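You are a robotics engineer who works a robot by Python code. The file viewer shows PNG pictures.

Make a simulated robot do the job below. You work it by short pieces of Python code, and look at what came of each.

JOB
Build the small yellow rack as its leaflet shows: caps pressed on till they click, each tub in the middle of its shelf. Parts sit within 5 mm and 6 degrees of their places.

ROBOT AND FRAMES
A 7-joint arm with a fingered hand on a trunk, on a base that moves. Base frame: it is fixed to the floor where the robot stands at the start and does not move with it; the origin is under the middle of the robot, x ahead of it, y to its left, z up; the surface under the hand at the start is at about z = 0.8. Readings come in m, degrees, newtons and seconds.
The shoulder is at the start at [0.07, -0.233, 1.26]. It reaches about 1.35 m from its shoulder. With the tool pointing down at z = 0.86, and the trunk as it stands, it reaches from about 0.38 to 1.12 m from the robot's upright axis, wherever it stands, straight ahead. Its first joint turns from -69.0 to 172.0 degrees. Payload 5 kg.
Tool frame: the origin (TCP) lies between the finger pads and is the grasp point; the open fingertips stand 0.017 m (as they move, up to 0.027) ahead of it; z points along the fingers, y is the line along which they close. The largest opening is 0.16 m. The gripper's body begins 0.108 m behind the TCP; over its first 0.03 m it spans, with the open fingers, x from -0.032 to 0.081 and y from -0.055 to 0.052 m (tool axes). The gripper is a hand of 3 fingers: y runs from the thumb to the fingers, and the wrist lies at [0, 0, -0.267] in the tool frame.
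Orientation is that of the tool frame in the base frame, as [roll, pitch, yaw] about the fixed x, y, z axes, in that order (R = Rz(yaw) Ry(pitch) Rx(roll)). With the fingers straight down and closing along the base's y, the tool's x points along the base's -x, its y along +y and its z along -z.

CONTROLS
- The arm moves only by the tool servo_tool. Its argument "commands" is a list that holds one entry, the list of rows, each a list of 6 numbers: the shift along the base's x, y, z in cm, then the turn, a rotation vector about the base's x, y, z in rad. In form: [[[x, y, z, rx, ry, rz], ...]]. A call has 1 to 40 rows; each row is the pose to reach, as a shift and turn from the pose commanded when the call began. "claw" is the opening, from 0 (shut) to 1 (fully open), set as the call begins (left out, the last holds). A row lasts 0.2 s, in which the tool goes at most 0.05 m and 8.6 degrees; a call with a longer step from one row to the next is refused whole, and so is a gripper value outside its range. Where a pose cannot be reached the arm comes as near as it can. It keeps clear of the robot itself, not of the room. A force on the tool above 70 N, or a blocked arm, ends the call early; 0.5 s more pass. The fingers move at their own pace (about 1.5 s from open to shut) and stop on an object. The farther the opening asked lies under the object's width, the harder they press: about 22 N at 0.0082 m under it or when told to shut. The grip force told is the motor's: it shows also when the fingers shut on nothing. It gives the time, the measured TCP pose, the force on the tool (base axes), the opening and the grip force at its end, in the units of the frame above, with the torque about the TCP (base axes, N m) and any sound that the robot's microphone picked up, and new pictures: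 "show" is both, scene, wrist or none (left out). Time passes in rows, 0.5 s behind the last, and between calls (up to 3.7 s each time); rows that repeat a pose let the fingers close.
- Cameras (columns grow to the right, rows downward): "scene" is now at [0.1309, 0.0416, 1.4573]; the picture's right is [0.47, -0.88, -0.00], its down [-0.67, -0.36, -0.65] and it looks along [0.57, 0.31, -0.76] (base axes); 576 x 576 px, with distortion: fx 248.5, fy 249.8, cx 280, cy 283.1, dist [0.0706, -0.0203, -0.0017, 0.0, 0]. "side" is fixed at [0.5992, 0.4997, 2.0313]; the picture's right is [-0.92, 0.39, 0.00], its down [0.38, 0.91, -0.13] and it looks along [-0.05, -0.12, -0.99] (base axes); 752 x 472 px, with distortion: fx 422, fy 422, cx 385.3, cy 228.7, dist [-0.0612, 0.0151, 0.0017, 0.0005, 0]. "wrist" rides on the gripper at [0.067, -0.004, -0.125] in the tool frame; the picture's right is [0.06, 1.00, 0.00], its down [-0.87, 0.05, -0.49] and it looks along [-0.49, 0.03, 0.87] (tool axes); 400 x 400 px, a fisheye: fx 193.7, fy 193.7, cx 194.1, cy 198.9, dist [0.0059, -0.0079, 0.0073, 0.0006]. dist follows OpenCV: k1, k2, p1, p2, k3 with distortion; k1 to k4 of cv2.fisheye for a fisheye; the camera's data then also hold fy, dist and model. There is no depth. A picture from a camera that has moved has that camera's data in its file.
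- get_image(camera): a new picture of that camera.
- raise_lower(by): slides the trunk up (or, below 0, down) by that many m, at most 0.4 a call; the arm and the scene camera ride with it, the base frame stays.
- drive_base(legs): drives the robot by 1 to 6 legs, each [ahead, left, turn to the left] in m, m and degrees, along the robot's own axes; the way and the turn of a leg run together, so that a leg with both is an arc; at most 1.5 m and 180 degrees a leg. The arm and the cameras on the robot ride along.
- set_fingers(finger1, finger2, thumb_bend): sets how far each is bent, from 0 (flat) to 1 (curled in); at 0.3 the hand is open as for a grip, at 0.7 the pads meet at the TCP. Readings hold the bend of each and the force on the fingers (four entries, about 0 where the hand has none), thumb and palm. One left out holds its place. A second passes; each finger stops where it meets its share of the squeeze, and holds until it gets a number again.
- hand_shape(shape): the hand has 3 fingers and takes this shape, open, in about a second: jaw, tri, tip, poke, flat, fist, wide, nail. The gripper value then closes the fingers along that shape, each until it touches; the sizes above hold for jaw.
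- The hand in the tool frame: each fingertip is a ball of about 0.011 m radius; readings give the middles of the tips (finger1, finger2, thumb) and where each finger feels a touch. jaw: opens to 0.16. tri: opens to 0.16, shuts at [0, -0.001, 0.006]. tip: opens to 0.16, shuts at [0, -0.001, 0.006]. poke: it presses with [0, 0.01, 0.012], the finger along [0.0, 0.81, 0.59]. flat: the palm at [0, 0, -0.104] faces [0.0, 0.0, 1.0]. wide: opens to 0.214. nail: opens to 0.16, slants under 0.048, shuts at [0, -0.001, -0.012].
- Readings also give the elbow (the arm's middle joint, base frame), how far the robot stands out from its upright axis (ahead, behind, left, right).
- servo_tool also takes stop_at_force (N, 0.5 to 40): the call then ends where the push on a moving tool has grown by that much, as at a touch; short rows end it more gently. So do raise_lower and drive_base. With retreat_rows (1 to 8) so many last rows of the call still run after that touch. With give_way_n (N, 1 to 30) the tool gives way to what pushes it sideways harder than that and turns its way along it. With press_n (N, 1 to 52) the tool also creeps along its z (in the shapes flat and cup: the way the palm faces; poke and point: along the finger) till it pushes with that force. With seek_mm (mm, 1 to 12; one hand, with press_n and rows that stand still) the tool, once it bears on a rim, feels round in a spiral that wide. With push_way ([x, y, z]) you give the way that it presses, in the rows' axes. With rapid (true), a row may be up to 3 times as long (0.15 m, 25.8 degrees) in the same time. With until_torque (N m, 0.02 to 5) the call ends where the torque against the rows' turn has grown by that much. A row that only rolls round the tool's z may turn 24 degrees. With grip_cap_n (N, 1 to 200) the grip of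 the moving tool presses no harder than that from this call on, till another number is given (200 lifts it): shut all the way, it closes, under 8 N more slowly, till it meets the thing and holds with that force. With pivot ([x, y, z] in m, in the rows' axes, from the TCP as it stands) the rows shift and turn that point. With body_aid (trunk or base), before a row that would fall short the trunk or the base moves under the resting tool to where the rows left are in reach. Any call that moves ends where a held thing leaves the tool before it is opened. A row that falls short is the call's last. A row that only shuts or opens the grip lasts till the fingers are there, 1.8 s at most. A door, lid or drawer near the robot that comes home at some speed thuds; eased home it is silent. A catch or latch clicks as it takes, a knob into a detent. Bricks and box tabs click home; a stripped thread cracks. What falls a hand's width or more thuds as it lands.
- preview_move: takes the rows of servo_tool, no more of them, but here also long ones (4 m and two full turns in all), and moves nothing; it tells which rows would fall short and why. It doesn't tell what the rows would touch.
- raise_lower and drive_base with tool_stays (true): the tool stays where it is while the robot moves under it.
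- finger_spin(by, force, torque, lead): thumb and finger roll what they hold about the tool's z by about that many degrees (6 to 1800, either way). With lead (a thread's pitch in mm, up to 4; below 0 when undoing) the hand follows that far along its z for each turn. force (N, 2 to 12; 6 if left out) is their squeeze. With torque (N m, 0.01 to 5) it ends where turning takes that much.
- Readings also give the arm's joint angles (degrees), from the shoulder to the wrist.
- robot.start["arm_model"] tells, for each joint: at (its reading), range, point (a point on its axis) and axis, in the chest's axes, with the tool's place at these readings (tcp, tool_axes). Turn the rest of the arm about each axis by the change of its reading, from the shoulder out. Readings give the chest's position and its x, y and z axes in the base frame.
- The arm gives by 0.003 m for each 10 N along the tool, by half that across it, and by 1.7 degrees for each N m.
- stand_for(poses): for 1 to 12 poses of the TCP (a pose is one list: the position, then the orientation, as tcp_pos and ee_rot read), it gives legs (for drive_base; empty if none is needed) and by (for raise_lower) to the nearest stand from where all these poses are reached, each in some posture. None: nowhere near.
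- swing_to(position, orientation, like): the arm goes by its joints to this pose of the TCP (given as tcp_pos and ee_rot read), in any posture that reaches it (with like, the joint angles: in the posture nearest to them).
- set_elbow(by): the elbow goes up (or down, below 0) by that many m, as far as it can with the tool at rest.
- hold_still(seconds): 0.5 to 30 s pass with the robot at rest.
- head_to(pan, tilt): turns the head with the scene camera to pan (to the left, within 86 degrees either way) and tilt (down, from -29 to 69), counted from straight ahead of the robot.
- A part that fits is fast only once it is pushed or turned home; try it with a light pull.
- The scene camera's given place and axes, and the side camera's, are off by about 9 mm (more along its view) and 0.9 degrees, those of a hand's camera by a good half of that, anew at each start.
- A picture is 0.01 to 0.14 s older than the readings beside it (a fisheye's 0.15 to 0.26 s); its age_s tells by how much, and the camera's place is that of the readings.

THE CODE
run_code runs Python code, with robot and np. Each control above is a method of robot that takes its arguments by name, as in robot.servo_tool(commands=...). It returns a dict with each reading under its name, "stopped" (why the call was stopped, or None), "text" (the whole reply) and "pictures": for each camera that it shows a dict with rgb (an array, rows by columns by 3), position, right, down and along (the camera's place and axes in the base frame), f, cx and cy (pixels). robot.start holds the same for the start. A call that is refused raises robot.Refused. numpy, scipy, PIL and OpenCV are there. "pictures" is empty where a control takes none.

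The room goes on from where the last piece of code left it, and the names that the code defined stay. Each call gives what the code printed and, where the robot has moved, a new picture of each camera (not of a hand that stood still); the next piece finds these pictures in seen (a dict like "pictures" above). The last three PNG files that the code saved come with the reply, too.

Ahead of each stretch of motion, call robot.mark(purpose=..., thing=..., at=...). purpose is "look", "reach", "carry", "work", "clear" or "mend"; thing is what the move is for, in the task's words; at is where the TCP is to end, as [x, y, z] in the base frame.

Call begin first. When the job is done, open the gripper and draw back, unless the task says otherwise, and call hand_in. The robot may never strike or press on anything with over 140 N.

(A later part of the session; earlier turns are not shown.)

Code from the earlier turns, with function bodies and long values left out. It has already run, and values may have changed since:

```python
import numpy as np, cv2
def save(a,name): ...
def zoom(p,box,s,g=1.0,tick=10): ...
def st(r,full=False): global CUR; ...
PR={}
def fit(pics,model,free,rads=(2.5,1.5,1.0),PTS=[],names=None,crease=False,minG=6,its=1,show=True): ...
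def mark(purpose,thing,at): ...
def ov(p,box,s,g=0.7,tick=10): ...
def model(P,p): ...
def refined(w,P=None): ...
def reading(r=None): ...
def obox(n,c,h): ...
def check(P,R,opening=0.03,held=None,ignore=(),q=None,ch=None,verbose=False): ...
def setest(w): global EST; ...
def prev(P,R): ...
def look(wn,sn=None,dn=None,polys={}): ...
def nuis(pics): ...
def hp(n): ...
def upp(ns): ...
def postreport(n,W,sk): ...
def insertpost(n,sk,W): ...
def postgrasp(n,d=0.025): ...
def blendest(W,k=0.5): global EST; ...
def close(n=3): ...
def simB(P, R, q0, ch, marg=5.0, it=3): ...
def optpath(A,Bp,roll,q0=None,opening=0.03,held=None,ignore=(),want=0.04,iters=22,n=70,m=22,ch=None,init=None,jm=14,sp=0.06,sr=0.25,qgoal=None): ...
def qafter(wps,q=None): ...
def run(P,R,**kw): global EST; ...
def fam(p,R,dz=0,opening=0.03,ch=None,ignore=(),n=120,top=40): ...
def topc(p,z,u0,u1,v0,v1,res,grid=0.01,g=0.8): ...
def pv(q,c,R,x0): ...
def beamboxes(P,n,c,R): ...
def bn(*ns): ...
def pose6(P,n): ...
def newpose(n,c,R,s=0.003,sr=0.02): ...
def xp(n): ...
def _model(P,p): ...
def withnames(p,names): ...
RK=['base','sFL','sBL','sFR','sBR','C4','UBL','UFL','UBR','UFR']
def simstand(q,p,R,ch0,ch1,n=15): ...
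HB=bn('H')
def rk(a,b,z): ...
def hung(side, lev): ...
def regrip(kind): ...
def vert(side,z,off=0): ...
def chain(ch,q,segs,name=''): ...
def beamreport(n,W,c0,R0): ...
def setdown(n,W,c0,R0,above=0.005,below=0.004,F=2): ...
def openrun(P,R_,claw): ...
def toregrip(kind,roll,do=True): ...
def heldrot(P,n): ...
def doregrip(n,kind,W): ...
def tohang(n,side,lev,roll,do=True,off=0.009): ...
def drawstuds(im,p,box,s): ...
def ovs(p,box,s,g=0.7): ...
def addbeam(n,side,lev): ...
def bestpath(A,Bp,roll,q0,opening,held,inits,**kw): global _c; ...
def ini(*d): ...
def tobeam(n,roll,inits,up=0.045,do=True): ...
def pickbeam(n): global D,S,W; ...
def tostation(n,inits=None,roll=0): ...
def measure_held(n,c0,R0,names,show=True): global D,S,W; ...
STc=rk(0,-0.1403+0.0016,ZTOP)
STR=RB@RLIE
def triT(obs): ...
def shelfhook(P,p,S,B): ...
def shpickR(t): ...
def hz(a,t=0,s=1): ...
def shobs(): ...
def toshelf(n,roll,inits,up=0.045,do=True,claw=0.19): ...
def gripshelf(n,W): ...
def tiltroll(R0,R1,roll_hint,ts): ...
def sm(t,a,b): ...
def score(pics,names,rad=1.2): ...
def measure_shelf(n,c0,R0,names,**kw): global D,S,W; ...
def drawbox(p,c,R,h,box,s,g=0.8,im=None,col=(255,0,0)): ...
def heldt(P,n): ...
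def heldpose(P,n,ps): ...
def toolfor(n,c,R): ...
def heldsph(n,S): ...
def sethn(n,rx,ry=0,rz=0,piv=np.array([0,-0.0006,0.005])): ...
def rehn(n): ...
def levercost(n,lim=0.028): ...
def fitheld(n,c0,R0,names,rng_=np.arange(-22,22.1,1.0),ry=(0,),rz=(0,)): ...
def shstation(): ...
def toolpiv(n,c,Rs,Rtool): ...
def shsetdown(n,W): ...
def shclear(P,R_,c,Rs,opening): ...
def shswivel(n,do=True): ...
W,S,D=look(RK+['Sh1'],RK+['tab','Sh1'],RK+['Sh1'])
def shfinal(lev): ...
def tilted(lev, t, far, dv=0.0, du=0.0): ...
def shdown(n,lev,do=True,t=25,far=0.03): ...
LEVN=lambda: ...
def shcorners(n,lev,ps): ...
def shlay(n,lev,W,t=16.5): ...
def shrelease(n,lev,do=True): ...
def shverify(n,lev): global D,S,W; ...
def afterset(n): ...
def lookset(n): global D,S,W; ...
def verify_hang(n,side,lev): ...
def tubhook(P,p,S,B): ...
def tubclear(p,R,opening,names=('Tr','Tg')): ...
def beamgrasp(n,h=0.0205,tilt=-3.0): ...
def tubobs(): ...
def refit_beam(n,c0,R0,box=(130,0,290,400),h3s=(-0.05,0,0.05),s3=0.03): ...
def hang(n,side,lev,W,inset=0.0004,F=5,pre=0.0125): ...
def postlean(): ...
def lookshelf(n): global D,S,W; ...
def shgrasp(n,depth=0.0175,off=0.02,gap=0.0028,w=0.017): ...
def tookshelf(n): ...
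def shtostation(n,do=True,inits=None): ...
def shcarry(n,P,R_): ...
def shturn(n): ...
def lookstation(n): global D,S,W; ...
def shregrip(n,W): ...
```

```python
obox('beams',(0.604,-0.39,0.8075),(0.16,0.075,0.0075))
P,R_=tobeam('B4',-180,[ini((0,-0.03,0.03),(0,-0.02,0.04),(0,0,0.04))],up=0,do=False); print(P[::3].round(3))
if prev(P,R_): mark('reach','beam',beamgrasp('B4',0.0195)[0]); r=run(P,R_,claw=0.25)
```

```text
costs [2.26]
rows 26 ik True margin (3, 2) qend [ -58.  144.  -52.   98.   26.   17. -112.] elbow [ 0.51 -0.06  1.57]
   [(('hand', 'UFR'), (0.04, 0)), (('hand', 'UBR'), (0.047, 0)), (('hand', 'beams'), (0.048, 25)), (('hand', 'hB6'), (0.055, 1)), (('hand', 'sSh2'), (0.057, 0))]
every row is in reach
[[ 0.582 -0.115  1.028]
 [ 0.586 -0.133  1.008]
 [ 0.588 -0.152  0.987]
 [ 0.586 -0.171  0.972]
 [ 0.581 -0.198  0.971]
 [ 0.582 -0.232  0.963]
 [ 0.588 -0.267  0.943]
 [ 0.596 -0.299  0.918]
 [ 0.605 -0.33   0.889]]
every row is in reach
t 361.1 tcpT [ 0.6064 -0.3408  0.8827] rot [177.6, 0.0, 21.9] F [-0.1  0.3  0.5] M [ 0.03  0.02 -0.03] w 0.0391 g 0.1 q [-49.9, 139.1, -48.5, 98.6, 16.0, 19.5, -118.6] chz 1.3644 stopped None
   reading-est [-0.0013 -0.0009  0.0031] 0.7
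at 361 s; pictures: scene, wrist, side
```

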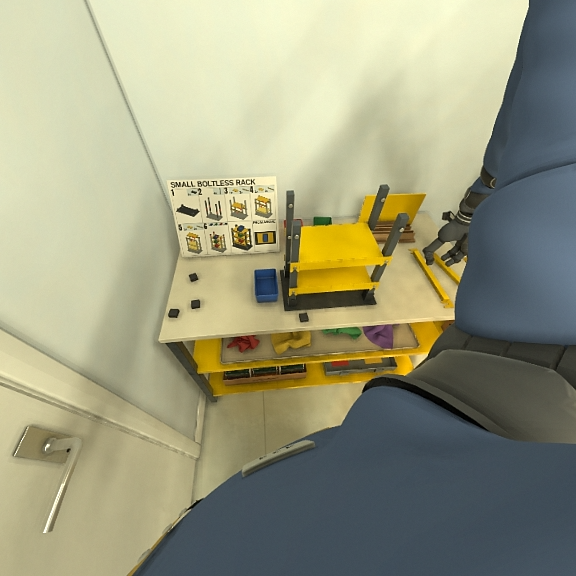

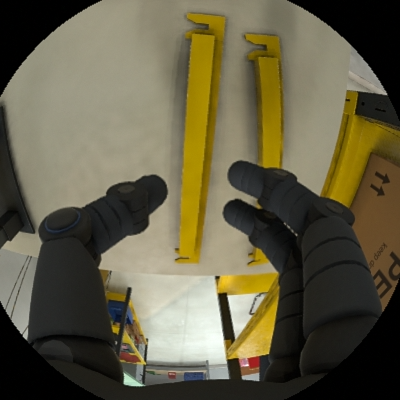

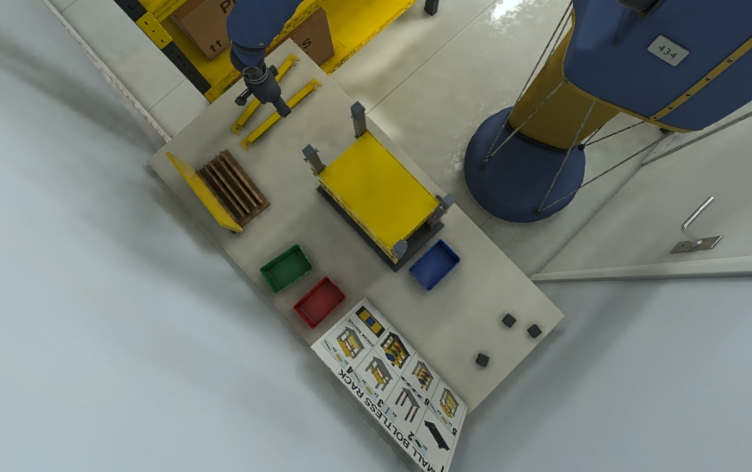

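```python
r=pickbeam('B4')
```

```text
W70_0=-1.7±0.3  W70_1=-1.4±0.4  W70_2=-0.8±0.2  W70_3=0.6±1.2  W70_4=0.2±1.0  W70_5=-1.3±0.9  S70_0=-0.0±0.4  S70_1=-0.1±0.4  S70_2=0.1±0.4  S70_3=-0.1±0.5  S70_4=0.2±0.5  S70_5=0.2±0.7  B4u=607.7±0.3  B4v=-339.7±0.2  B4a=10.8±1.2
t 362.6 tcpT [ 0.6061 -0.3424  0.8265] rot [177.1, 0.1, 21.5] F [ 0.3 -0.7  0.1] M [ 0.02 -0.01  0.01] w 0.0296 g 0.0 q [-48.0, 130.7, -39.6, 96.2, 2.4, 17.7, -124.6] chz 1.3629 stopped None
   reading-est [-0.0016 -0.0029  0.0019] 0.16
t 364.3 tcpT [ 0.6062 -0.3414  0.821 ] rot [177.1, 0.1, 21.5] F [-0.1  0.3  0.4] M [0. 0. 0.] w 0.03 g 0.0 q [-48.7, 130.3, -39.0, 95.9, 2.3, 17.4, -124.6] chz 1.3628 stopped stopped in row 6: the force on the tool changed by as much as was asked; the commanded pose now lies on the row's line, as far along as the tool got
t 365.1 tcpT [ 0.6062 -0.3411  0.8215] rot [177.1, 0.1, 21.5] F [0.1 0.1 2.5] M [ 0.07 -0.05  0.01] w 0.0275 g 0.0 q [-48.6, 130.3, -39.0, 95.9, 2.3, 17.5, -124.6] chz 1.3629 stopped None
t 366.4 tcpT [ 0.6078 -0.3404  0.8209] rot [177.0, 0.1, 21.5] F [0.5 1.4 1.7] M [-0.05 -0.    0.01] w 0.017 g 21.6 q [-48.8, 130.4, -38.9, 96.0, 2.2, 17.4, -124.5] chz 1.3629 stopped None
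   mean force [-0.29, 0.48, 2.75]
  touch [[0.0161, 0.0183, 0.0175], [-0.0139, 0.0179, 0.0181], [-0.0003, -0.0083, 0.0051]] [10.6, 11.0, 0.0, 0.0, 23.1, 0.1]
[[0.0152, 0.0204, 0.007], [-0.0151, 0.0199, 0.0062], [0.0, -0.0175, 0.0025]]
at 366 s; pictures: scene, wrist, side, a.png
```

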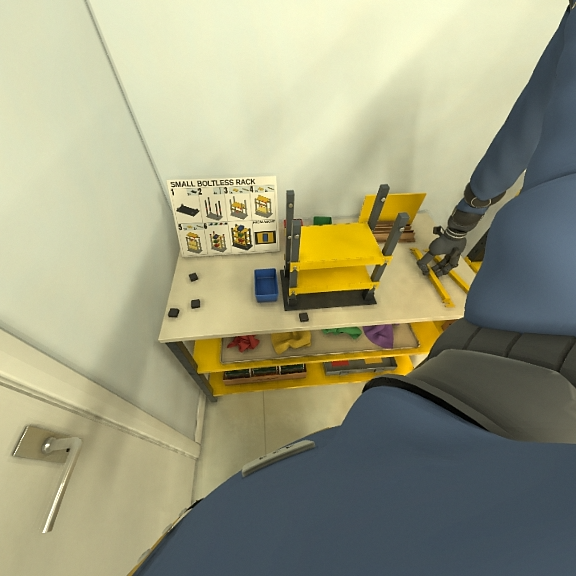

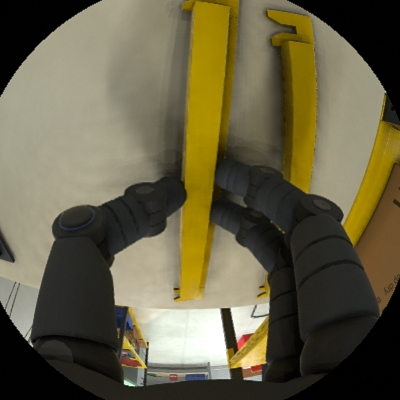

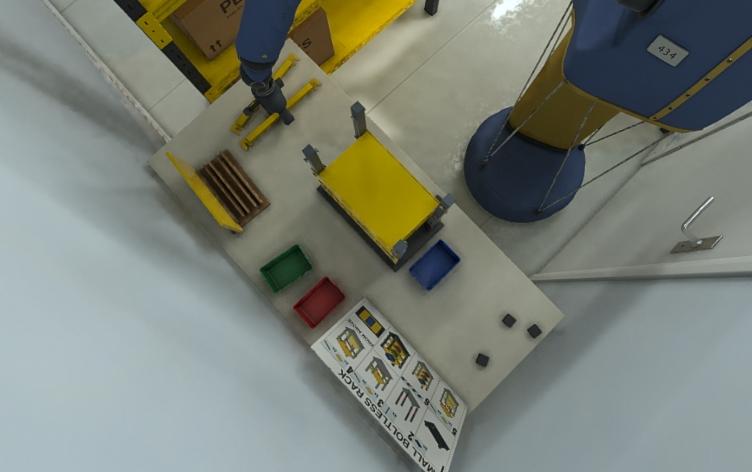

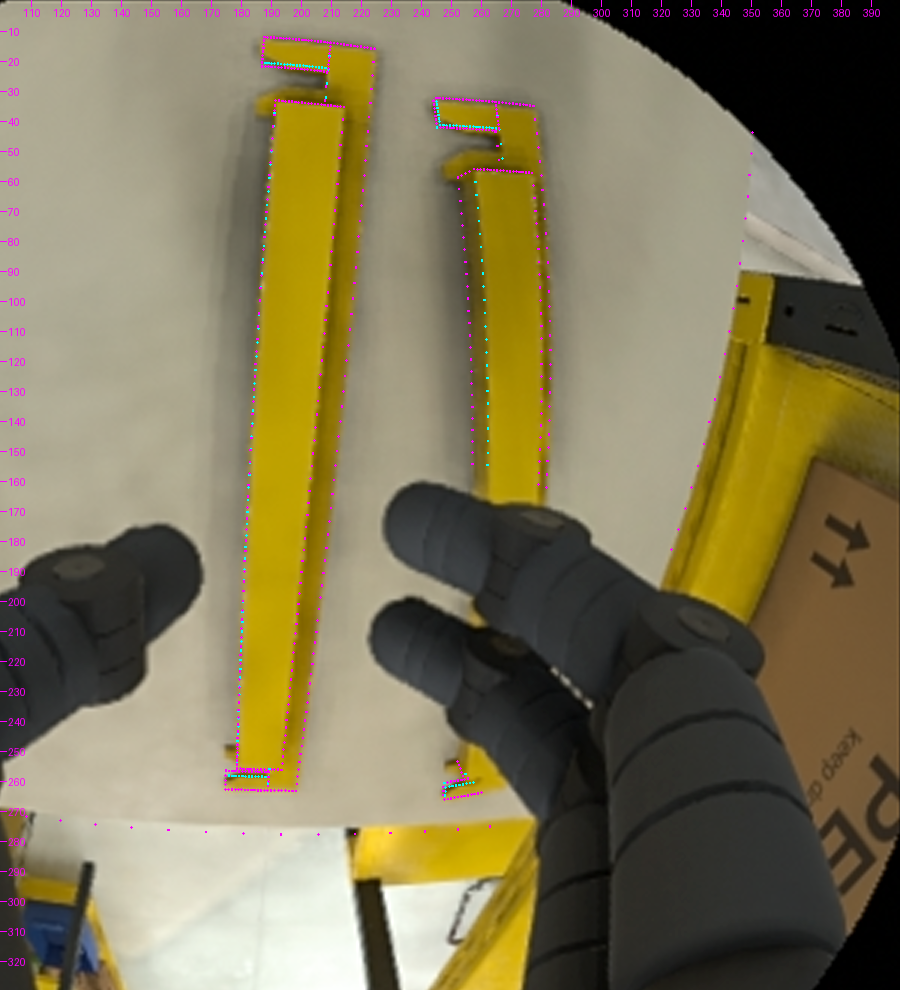

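```python
r=tostation('B4')
```

```text
rows 20 ik True margin (3, 2) qend [  -6.  143.  -17.  120.  -44.   32. -117.] elbow [ 0.24 -0.18  1.8 ]
   [(('held', 'beams'), (0.005, 0)), (('held', 'UBR'), (0.008, 19)), (('held', 'UFR'), (0.008, 19)), (('hand', 'beams'), (0.016, 0)), (('held', 'table'), (0.02, 0)), (('hand', 'table'), (0.03, 0)), (('held', 'stand'), (0.035, 0))]
every row is in reach
t 371.3 tcpT [ 0.5834 -0.0581  1.2011] rot [176.6, 0.0, 21.6] F [-0.3 -0.3 -1.5] M [-0.03  0.01  0.  ] w 0.0159 g 22.2 q [-2.8, 132.8, -9.1, 119.8, -59.7, 28.2, -120.7] chz 1.3631 stopped None
[[0.0155, 0.0179, 0.0178], [-0.0141, 0.0175, 0.0177], [0.0002, -0.0086, 0.0047]] [10.2, 10.7, 0.1, 0.0, 20.9, 0.1]
at 371 s; pictures: scene, wrist, side
```

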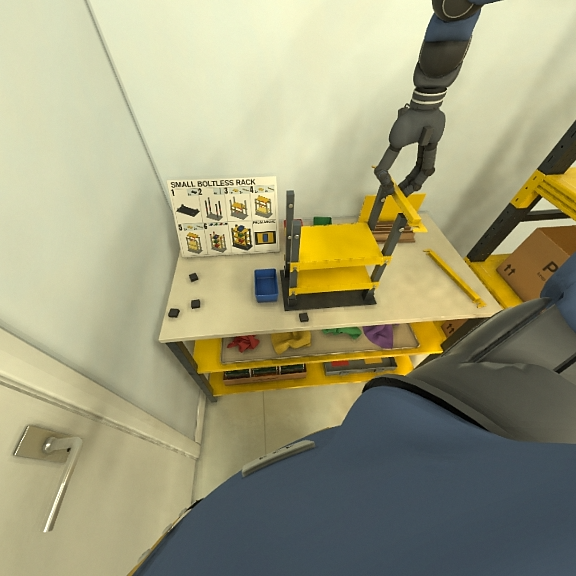

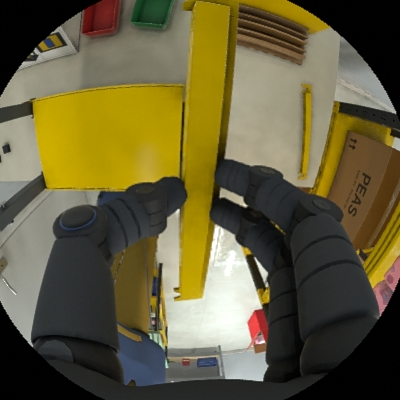

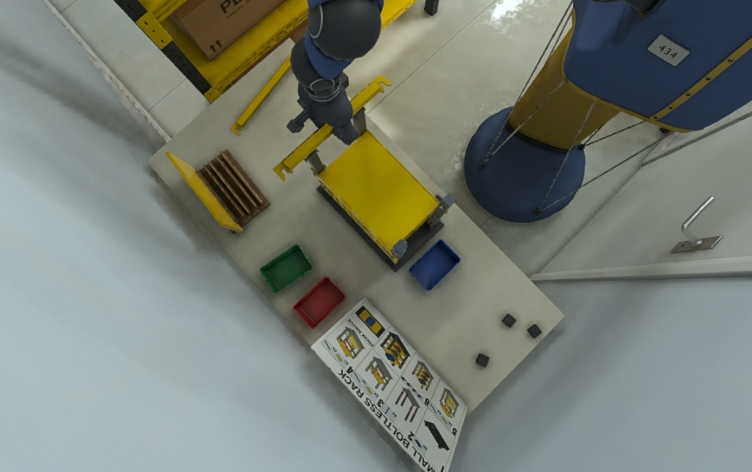

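```python
measure_held('B4',STc,STR,RK+HB,show=False); save(ovs(W,(100,0,300,330),3),'a.png')
```

```text
W71_0=-0.2±0.3  W71_1=-0.2±0.5  W71_2=1.8±0.5  W71_3=-0.2±1.3  W71_4=2.6±1.2  W71_5=-1.0±1.2  S71_0=-0.1±0.4  S71_1=-0.0±0.4  S71_2=0.2±0.4  S71_3=-0.1±0.5  S71_4=0.1±0.5  S71_5=0.3±0.7  B4h0=-0.5±0.4  B4h1=-0.7±0.1  B4h2=17.5±0.3  B4h3=179.1±7.8  B4h4=6.5±3.3  B4h5=1.5±0.9
tool [ 0.5835 -0.0561  1.1988] rd [ 0.5834 -0.0581  1.2011] est [ 0.5832 -0.0576  1.2022]
beam-target mm (rack u,v,z) [-0.1  1.4 13.8] rot deg [ 6.62 -0.43  0.15]
at 371 s; pictures: a.png
```

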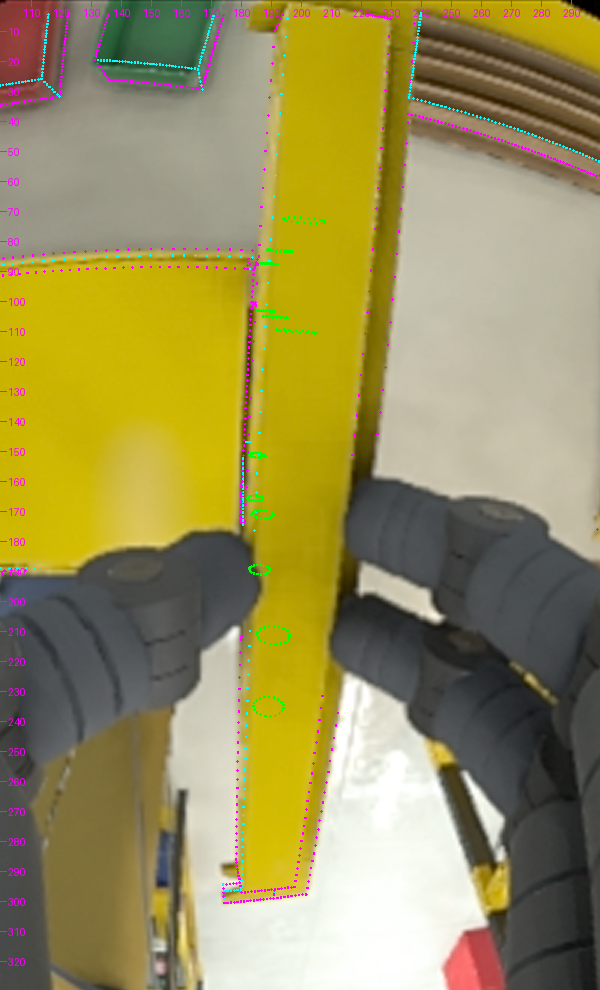

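```python
r=setdown('B4',W,STc,STR)
c,R=heldpose(PR,'B4',reading())
if r['stopped'] and abs(c[2]-STc[2])<0.0045:
    r=toregrip('A',0); afterset('B4')
```

```text
t 372.6 tcpT [ 0.5846 -0.0578  1.1923] rot [169.8, 0.3, 21.4] F [-0.6  0.1 -1. ] M [-0.03 -0.01 -0.01] w 0.016 g 22.3 q [-7.9, 133.0, -3.8, 120.5, -65.3, 24.6, -119.0] chz 1.3628 stopped None
   reading-est [ 0.0008 -0.0023  0.0025] 0.1
t 374.1 tcpT [ 0.5849 -0.0571  1.1866] rot [169.8, 0.3, 21.5] F [ 0.4  0.9 -0.9] M [ 0.02 -0.02  0.  ] w 0.016 g 22.2 q [-8.3, 132.7, -3.9, 120.5, -65.1, 24.1, -118.8] chz 1.3628 stopped stopped in row 5: the force on the tool changed by as much as was asked; the commanded pose now lies on the row's line, as far along as the tool got
  rest offset [ 1.2 -1.6  1.8] [[0.016, 0.0186, 0.0181], [-0.0144, 0.0181, 0.0178], [0.0006, -0.0107, 0.0059]]
opt cost 1.04
rows 15 ik True margin (14, 2) qend [  94.  110. -111.   97.   -2.   78. -109.] elbow [ 0.1  -0.45  1.33]
   [(('hand', 'onTop'), (0.01, 0)), (('hand', 'UFR'), (0.039, 12)), (('hand', 'UBR'), (0.04, 13))]
every row is in reach
t 379.0 tcpT [ 0.5826 -0.1122  1.1746] rot [-90.0, -0.1, 21.3] F [0.3 1.2 0.3] M [0.03 0.01 0.02] w 0.0409 g 0.2 q [85.5, 109.4, -108.2, 97.7, 13.8, 77.7, -99.0] chz 1.3578 stopped None
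at 379 s; pictures: scene, wrist, side
```

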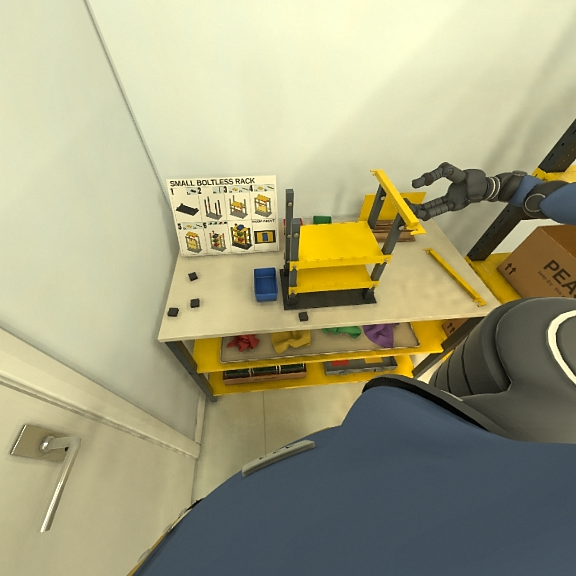

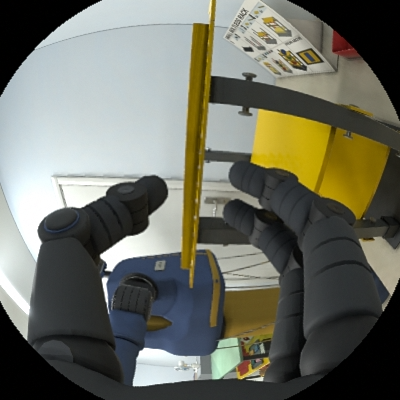

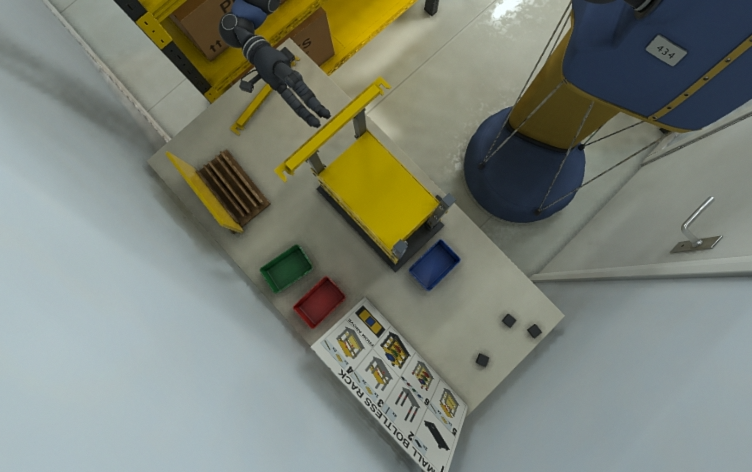

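```python
if lookset('B4'):
    g,Rg=doregrip('B4','A',W)
    if 0.009<CUR['width']<0.017 and CUR['grip_force']>15: r=tohang('B4',-1,2,90,off=0.015)
```

```text
W72_0=-0.0±0.5  W72_1=-0.4±0.3  W72_2=0.7±0.3  W72_3=-2.0±1.0  W72_4=-0.5±1.2  W72_5=1.5±0.9  S72_0=-0.2±0.4  S72_1=0.0±0.4  S72_2=0.1±0.4  S72_3=-0.0±0.5  S72_4=0.1±0.5  S72_5=0.2±0.6  B4x0=583.2±0.3  B4x1=-57.4±0.2  B4x2=1167.3±0.5  B4x3=1.0±4.4  B4x4=1.5±1.0  B4x5=0.7±1.6
vs station [ 0.1  0.5 -0.2]
t 380.4 tcpT [ 0.585  -0.0636  1.1776] rot [-89.9, -0.1, 21.3] F [0.4 0.3 0.6] M [-0.03 -0.01 -0.01] w 0.0343 g 0.1 q [83.6, 108.2, -106.6, 102.0, 13.2, 72.3, -100.0] chz 1.3579 stopped None
   reading-est [ 0.0017 -0.0001  0.0028] 0.2
t 382.2 tcpT [ 0.585  -0.0637  1.1771] rot [-89.9, -0.1, 21.3] F [0.  0.3 0.1] M [-0.   -0.01 -0.01] w 0.0133 g 22.4 q [83.6, 108.2, -106.6, 102.0, 13.2, 72.3, -100.0] chz 1.3579 stopped None
   mean force [-0.05, -0.01, 0.01]
  touch [[0.0148, 0.0078, 0.0057], [-0.0141, 0.0083, 0.0047], [0.0001, -0.0082, 0.0041]] [9.6, 9.7, 0.0, 0.1, 18.0, 0.0]
opt cost 1.52
rows 20 ik True margin (10, 4) qend [-11. 124.  14. 134. -67.  23.  -9.] elbow [ 0.29 -0.28  1.66]
   [(('held', 'UFL'), (-0.005, 19)), (('held', 'UFR'), (-0.005, 19)), (('held', 'UBR'), (0.008, 0)), (('hand', 'UBR'), (0.025, 0)), (('hand', 'UFR'), (0.025, 1))]
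every row is in reach
t 387.2 tcpT [0.4898 0.0782 1.1677] rot [-179.7, -0.2, -68.8] F [ 0.1  0.1 -1.2] M [0.02 0.   0.02] w 0.0132 g 22.4 q [-8.1, 126.0, 9.1, 135.0, -63.0, 23.3, -9.3] chz 1.3623 stopped None
at 387 s; pictures: scene, wrist, side
```

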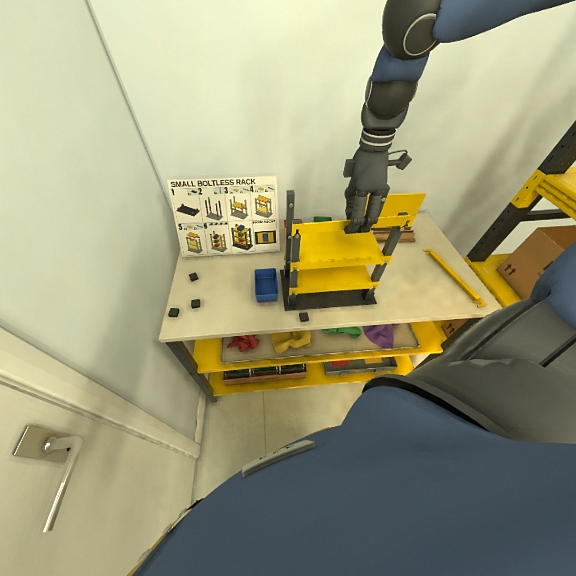

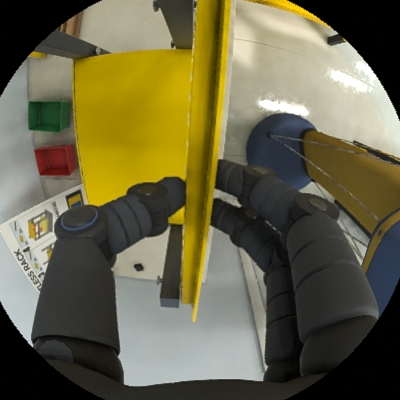

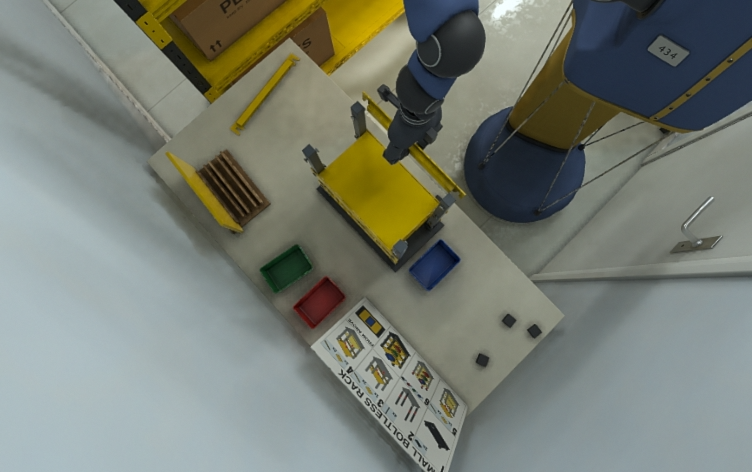

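```python
def measure_hover(n,side,lev):
    global W,S,D
    W,S,D=look(RK,RK+['tab'],RK); fit([W,S],model,nuis([W,S]),(4,3,2,1.5),show=False,minG=10)
    for p in (W,S,D): p['names']=p['names']+HB
    refit_beam(n,*hung(side,lev)); postlean()
measure_hover('B4',-1,2); save(ovs(S,(270,180,430,290),6),'b.png')
```

```text
[[77.2853  0.001  -0.003   0.05    0.    ]
 [76.3961  0.0015  0.      0.05    0.    ]
 [64.7521  0.001   0.      0.05    0.    ]
 [62.8288  0.0015 -0.003   0.05    0.    ]]
[199, 199, 198]
W73_0=0.3±0.3  W73_1=-0.0±0.4  W73_2=-1.2±0.4  W73_3=0.0±1.3  W73_4=1.1±1.2  W73_5=1.0±1.0  S73_0=-0.1±0.4  S73_1=0.1±0.4  S73_2=0.1±0.4  S73_3=-0.1±0.5  S73_4=0.1±0.5  S73_5=0.2±0.7  B4h0=-2.1±0.6  B4h1=8.6±0.1  B4h2=4.1±0.5  B4h3=41.4±5.6  B4h4=7.6±2.9  B4h5=-0.3±0.8
tool [0.4906 0.0798 1.1689] rd [0.4898 0.0782 1.1677] est [0.4894 0.0799 1.1675]
beam-target mm (rack u,v,z) [-14.8   2.   33.3] rot deg [-0.72 -2.46 -0.09]
FLtu=2.3 FLtv=2.4 FRtu=-0.1 FRtv=0.9 BLtu=-1.3 BLtv=-0.5 BRtu=-1.7 BRtv=1.2
at 387 s; pictures: a.png, b.png
```

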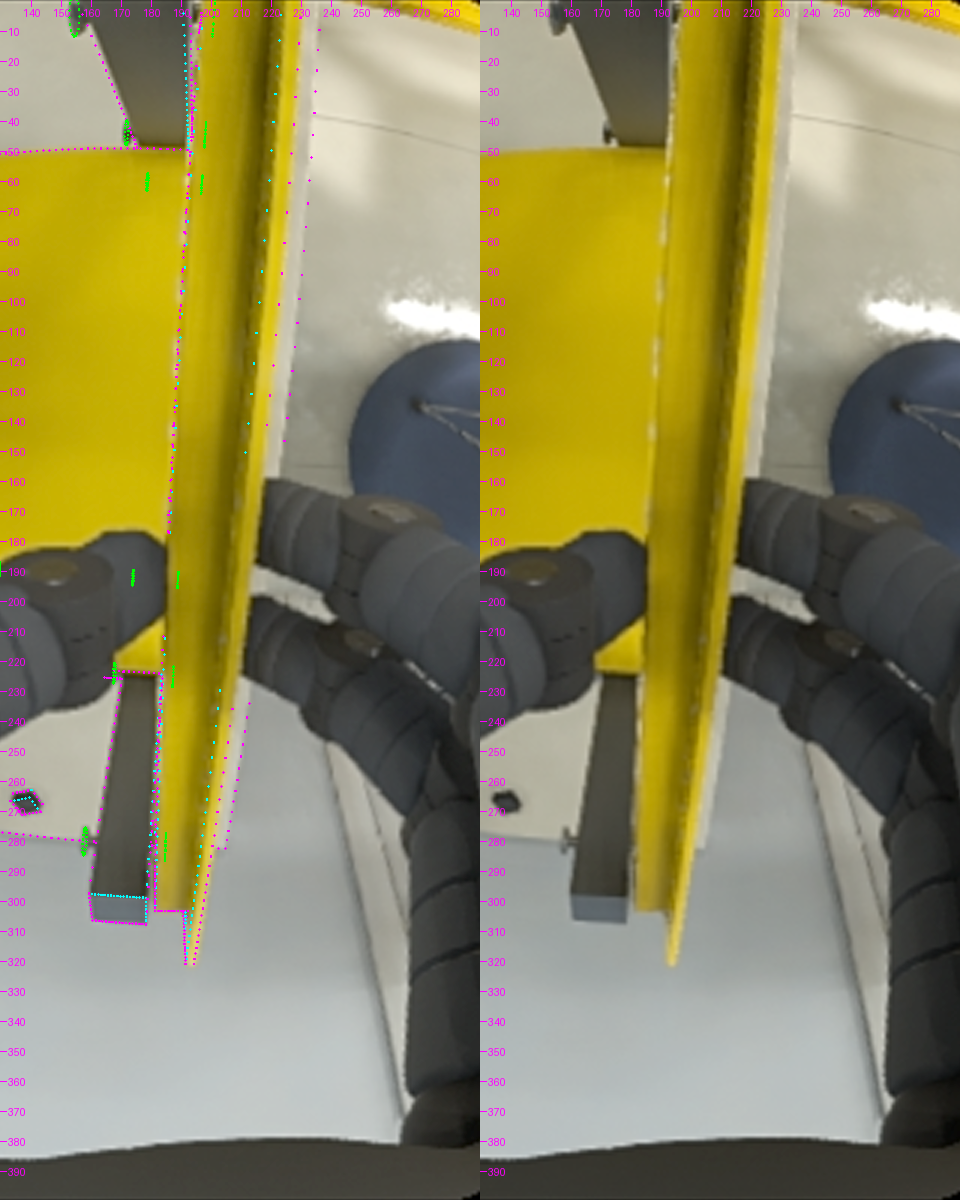

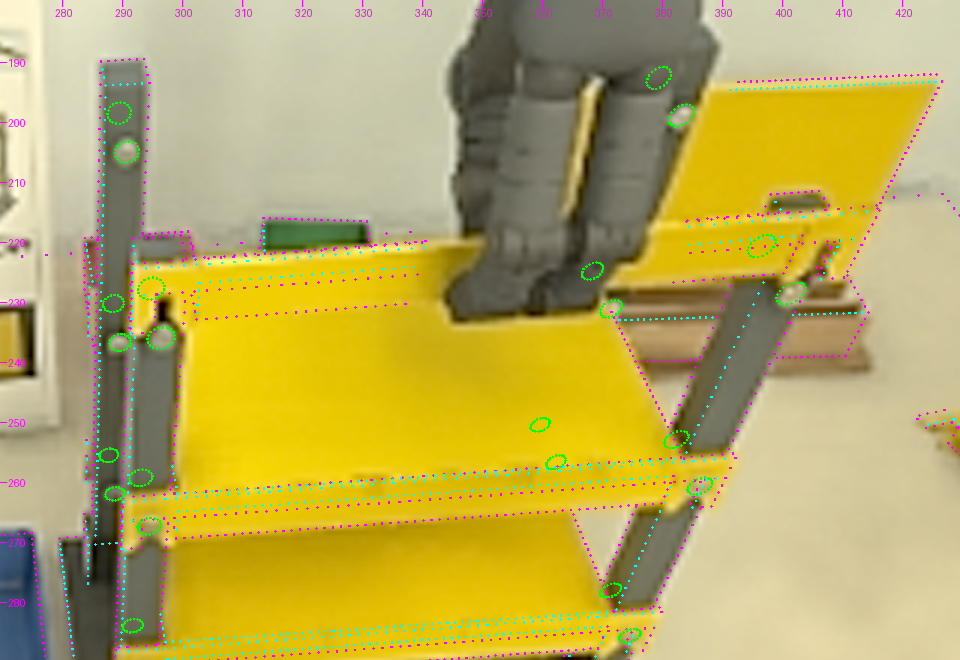

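```python
r=hang('B4',-1,2,W,pre=0.013)
```

```text
t 389.0 tcpT [0.506  0.0786 1.1612] rot [177.6, 0.6, -68.8] F [-0.4 -0.9 -0.7] M [-0.04 -0.   -0.01] w 0.0132 g 21.9 q [-10.6, 126.0, 9.0, 131.6, -62.4, 25.3, -11.8] chz 1.3623 stopped None
t 391.7 tcpT [0.505  0.0759 1.1369] rot [177.6, 0.5, -68.8] F [-0.3 -0.1 -0.6] M [-0.05  0.01  0.01] w 0.0125 g 22.1 q [-12.8, 125.1, 8.5, 131.9, -61.5, 22.6, -11.6] chz 1.3623 stopped stopped in row 11: the force on the tool changed by as much as was asked; the commanded pose now lies on the row's line, as far along as the tool got
  rest offset [-0.7 -2.   1.7] [[0.0157, 0.0069, 0.0057], [-0.0151, 0.0079, 0.0051], [-0.0003, -0.008, 0.0039]]
at 392 s; pictures: scene, wrist, side
```

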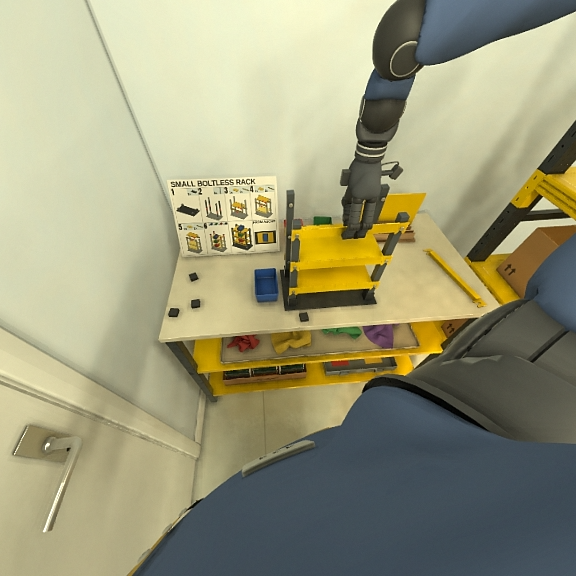

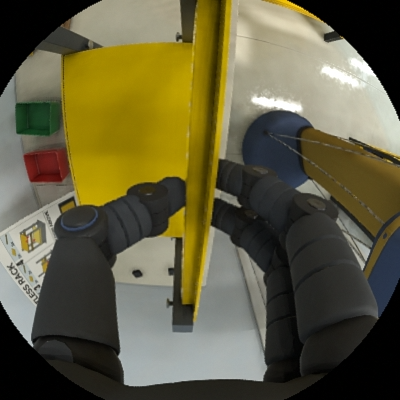

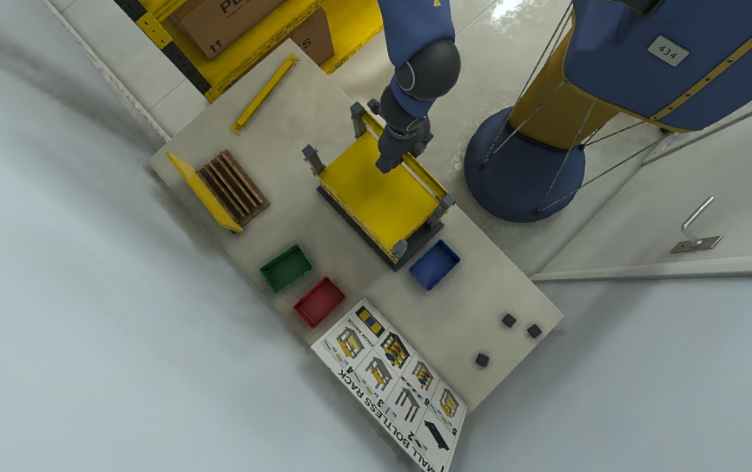

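```python
verify_hang('B4',-1,2); postlean()
save(np.hstack([ovs(S,(280,200,425,285),5),zoom(S,(280,200,425,285),5,0.9)]),'b.png')
```

```text
W74_0=0.5±0.2  W74_1=0.3±0.4  W74_2=0.2±0.3  W74_3=-0.5±1.3  W74_4=0.6±1.3  W74_5=-0.4±0.9  S74_0=-0.1±0.4  S74_1=-0.0±0.4  S74_2=0.0±0.4  S74_3=-0.0±0.5  S74_4=0.2±0.5  S74_5=0.2±0.7  B4h0=-3.5±0.6  B4h1=8.1±0.2  B4h2=3.8±0.4  B4h3=22.1±12.5  B4h4=14.9±3.2  B4h5=9.5±0.9
tool [0.5057 0.077  1.1365] rd [0.505  0.0759 1.1369] est [0.505  0.0759 1.1369]
beam-target mm (rack u,v,z) [0.6 0.5 1.6] rot deg [-0.36  1.18 -0.59]
[[76.7394 -0.0005  0.      0.05    0.    ]
 [76.0292 -0.0005 -0.003   0.05    0.    ]
 [73.5777  0.      0.      0.05    0.    ]
 [66.2024  0.0005  0.      0.      0.    ]]
[174, 173, 174]
W74_0=0.5±0.2  W74_1=0.4±0.4  W74_2=0.0±0.3  W74_3=-0.3±1.3  W74_4=0.6±1.3  W74_5=-0.3±0.9  S74_0=-0.0±0.4  S74_1=0.0±0.4  S74_2=0.1±0.4  S74_3=0.0±0.5  S74_4=0.2±0.5  S74_5=0.3±0.7  B4h0=-2.5±0.6  B4h1=8.2±0.1  B4h2=4.2±0.4  B4h3=87.9±5.6  B4h4=9.5±2.9  B4h5=-1.6±0.8
tool [0.5057 0.077  1.1367] rd [0.505  0.0759 1.1369] est [0.505  0.0759 1.1369]
beam-target mm (rack u,v,z) [ 0.4 -0.5  1.3] rot deg [-0.05 -2.59  0.02]
FLtu=1.9 FLtv=2.3 FRtu=0.0 FRtv=2.0 BLtu=-1.9 BLtv=0.1 BRtu=-0.5 BRtv=2.0
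at 392 s; pictures: a.png, b.png
```

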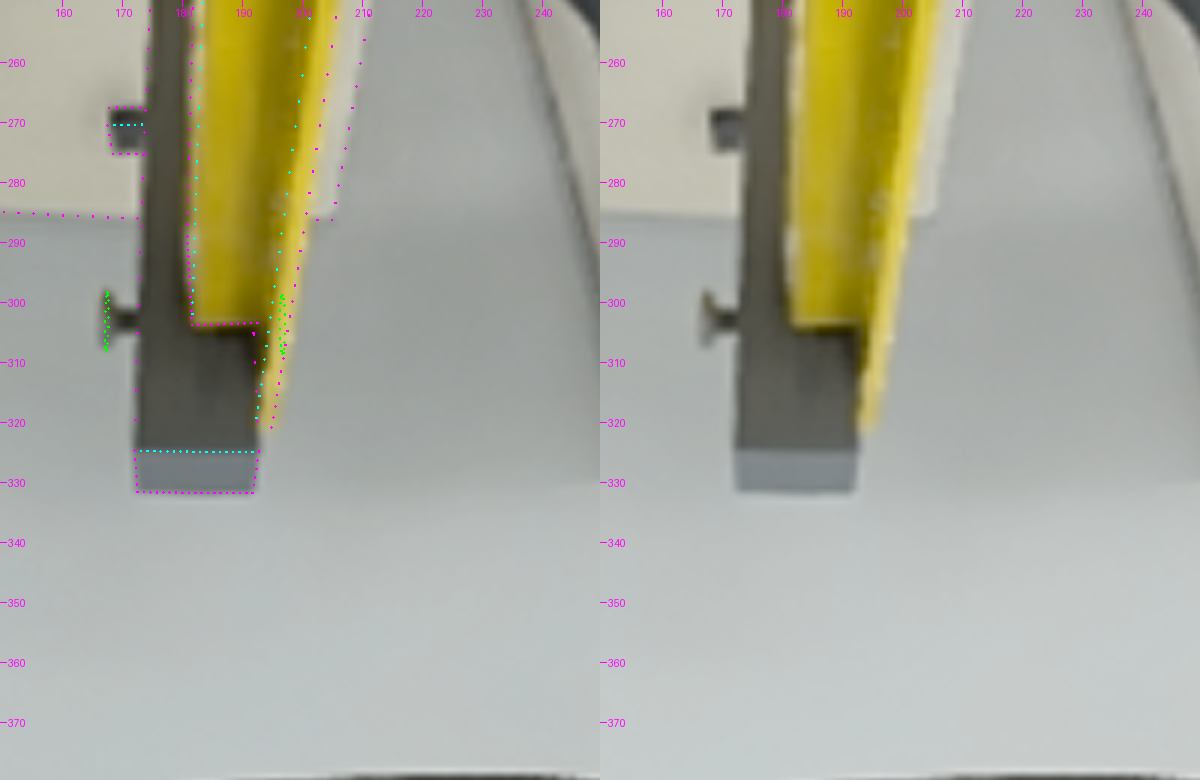

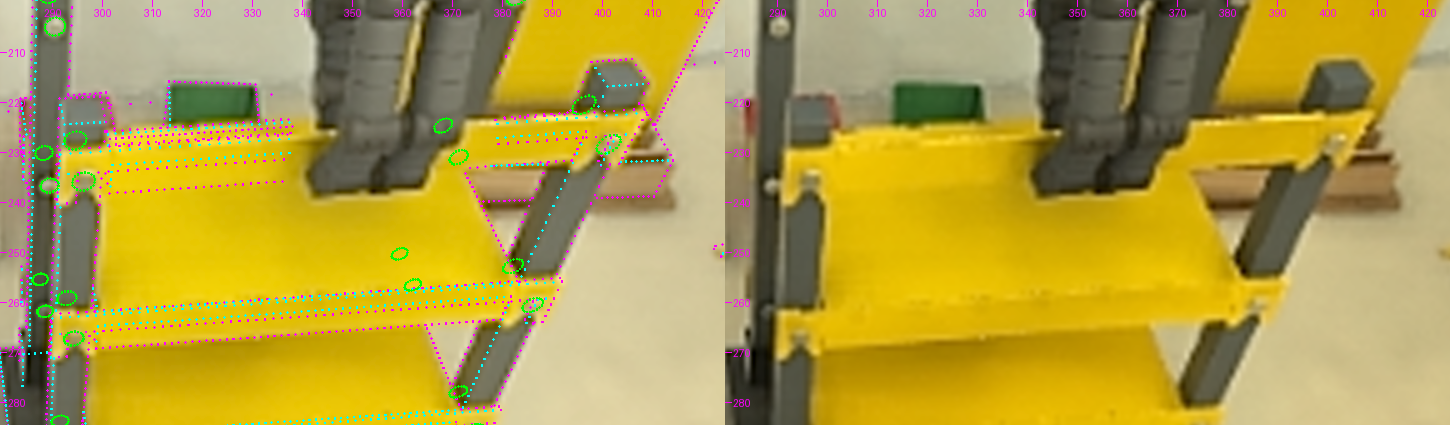

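```python
addbeam('B4',-1,2); obox('beams',(0.6,-0.424,0.8075),(0.155,0.05,0.0075))
P,R_=tobeam('B5',-100,[ini((-0.02,-0.03,0.08),(-0.03,-0.05,0.14),(0,0,0.08)),ini((-0.1,0,0.03),(-0.15,0,0.05),(-0.08,0,0.03))],up=0.05,do=False); print(P[::2].round(3))
g,Rg=beamgrasp('B5',0.0195); P2=np.vstack([P,[g+[0,0,0.03],g]]); R2=np.concatenate([R_,[Rg,Rg]]); q=check(P2[3:],R2[3:],0.03,ignore=('table','beams'))
```

```text
costs [1.86, 1.86]
rows 19 ik True margin (12, 7) qend [ -15.  115.  -44.   91.  -30.   20. -160.] elbow [ 0.31 -0.34  1.56]
   [(('hand', 'hB4'), (0.011, 0)), (('hand', 'UFR'), (0.028, 5)), (('hand', 'UBR'), (0.028, 6)), (('hand', 'beams'), (0.048, 18))]
every row is in reach
[[ 0.505  0.076  1.142]
 [ 0.51   0.064  1.188]
 [ 0.537 -0.003  1.212]
 [ 0.562 -0.078  1.203]
 [ 0.58  -0.146  1.163]
 [ 0.592 -0.203  1.107]
 [ 0.6   -0.256  1.045]
 [ 0.605 -0.311  0.985]
 [ 0.604 -0.368  0.928]
 [ 0.6   -0.418  0.884]]
rows 19 ik True margin (11, 7) qend [ -20.  110.  -39.   88.  -31.   17. -161.] elbow [ 0.32 -0.35  1.51]
   [(('hand', 'UFR'), (0.027, 3)), (('hand', 'UBR'), (0.031, 4)), (('hand', 'hB4'), (0.038, 0))]
at 392 s; pictures: scene, wrist, side
```

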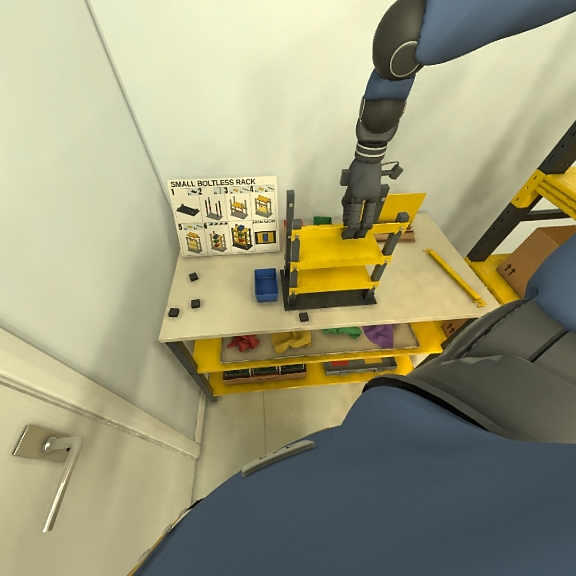

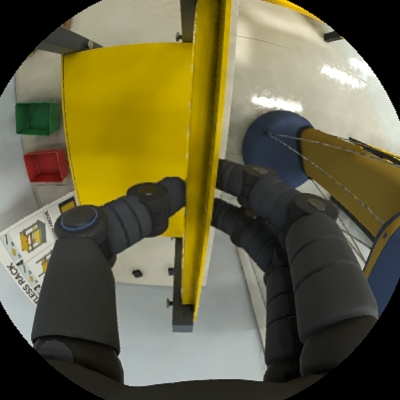

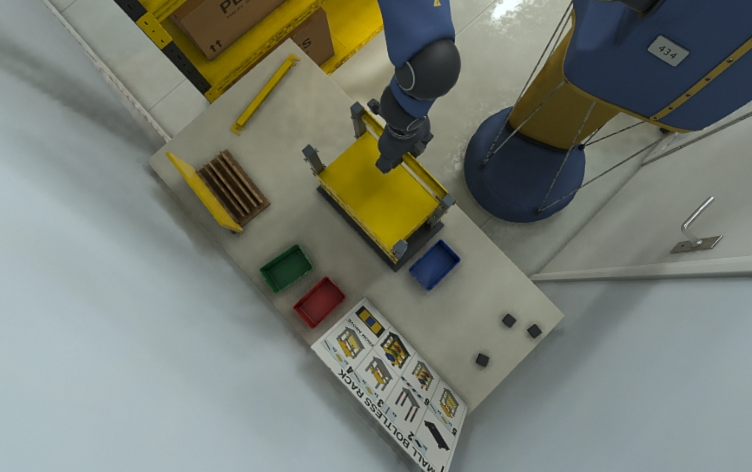

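```python
if prev(P2,R2): mark('reach','beam',g); r=openrun(P,R_,0.25)
```

```text
every row is in reach
t 397.5 tcpT [ 0.6009 -0.4226  0.8783] rot [177.3, 0.3, 32.5] F [-0.1  1.1  1.1] M [-0.04  0.01 -0.03] w 0.0396 g 0.0 q [-16.6, 116.0, -44.1, 91.1, -28.7, 21.0, -158.8] chz 1.3613 stopped None
at 398 s; pictures: scene, wrist, side
```

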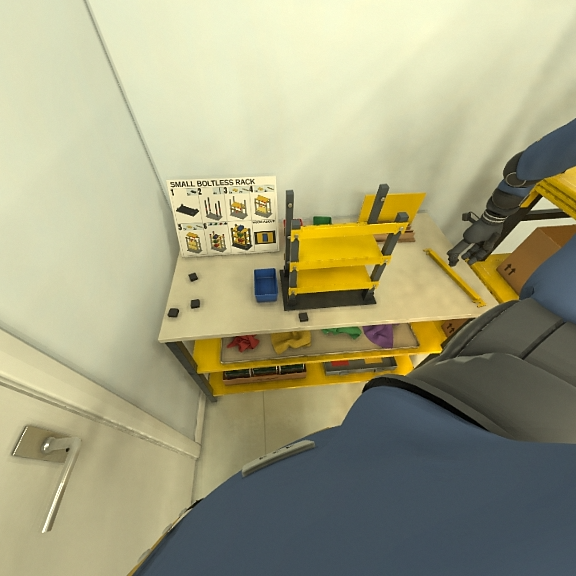

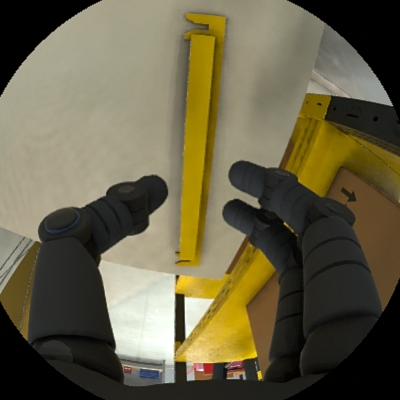

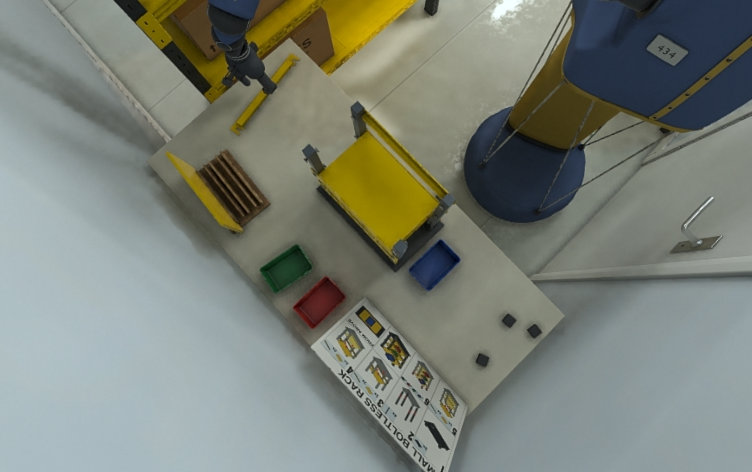

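```python
r=pickbeam('B5')
```

```text
W75_0=-0.0±0.9  W75_1=-0.4±0.8  W75_2=0.4±0.6  W75_3=0.3±1.4  W75_4=-0.2±1.5  W75_5=-0.1±1.5  S75_0=-0.1±0.4  S75_1=0.0±0.4  S75_2=0.0±0.4  S75_3=0.0±0.5  S75_4=0.2±0.5  S75_5=0.3±0.6  B5u=598.1±1.0  B5v=-424.7±1.0  B5a=197.6±1.8
t 399.0 tcpT [ 0.5959 -0.4234  0.825 ] rot [177.2, -0.1, 31.9] F [ 0.5 -0.5 -0.1] M [0.   0.01 0.01] w 0.0295 g 0.0 q [-20.0, 111.5, -41.4, 89.1, -28.3, 17.9, -159.2] chz 1.3613 stopped None
t 400.6 tcpT [ 0.5962 -0.4237  0.8201] rot [177.2, -0.1, 31.9] F [ 1.  -0.5  0. ] M [0.   0.04 0.  ] w 0.0296 g 0.1 q [-20.4, 111.2, -41.0, 88.9, -28.4, 17.7, -159.3] chz 1.3613 stopped stopped in row 5: the force on the tool changed by as much as was asked; the commanded pose now lies on the row's line, as far along as the tool got
t 401.0 tcpT [ 0.5965 -0.4243  0.8201] rot [177.2, -0.1, 31.9] F [0.6 0.4 0.5] M [ 0.02  0.   -0.02] w 0.0296 g 0.0 q [-20.4, 111.1, -41.0, 88.8, -28.4, 17.7, -159.4] chz 1.3613 stopped None
t 402.3 tcpT [ 0.5964 -0.4241  0.8205] rot [177.1, -0.1, 31.9] F [0.5 0.2 1. ] M [ 0.   -0.02 -0.04] w 0.0185 g 22.5 q [-20.4, 111.2, -41.0, 88.9, -28.4, 17.6, -159.4] chz 1.3614 stopped None
   mean force [0.1, -0.42, 0.62]
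  touch [[0.0151, 0.0173, 0.0182], [-0.0163, 0.0176, 0.0177], [-0.0008, -0.0085, 0.005]] [10.1, 10.1, 0.0, 0.0, 20.6, 0.1]
[[0.0149, 0.0214, 0.0071], [-0.0143, 0.0208, 0.0075], [0.0003, -0.0181, 0.0024]]
at 402 s; pictures: scene, wrist, side, a.png
```

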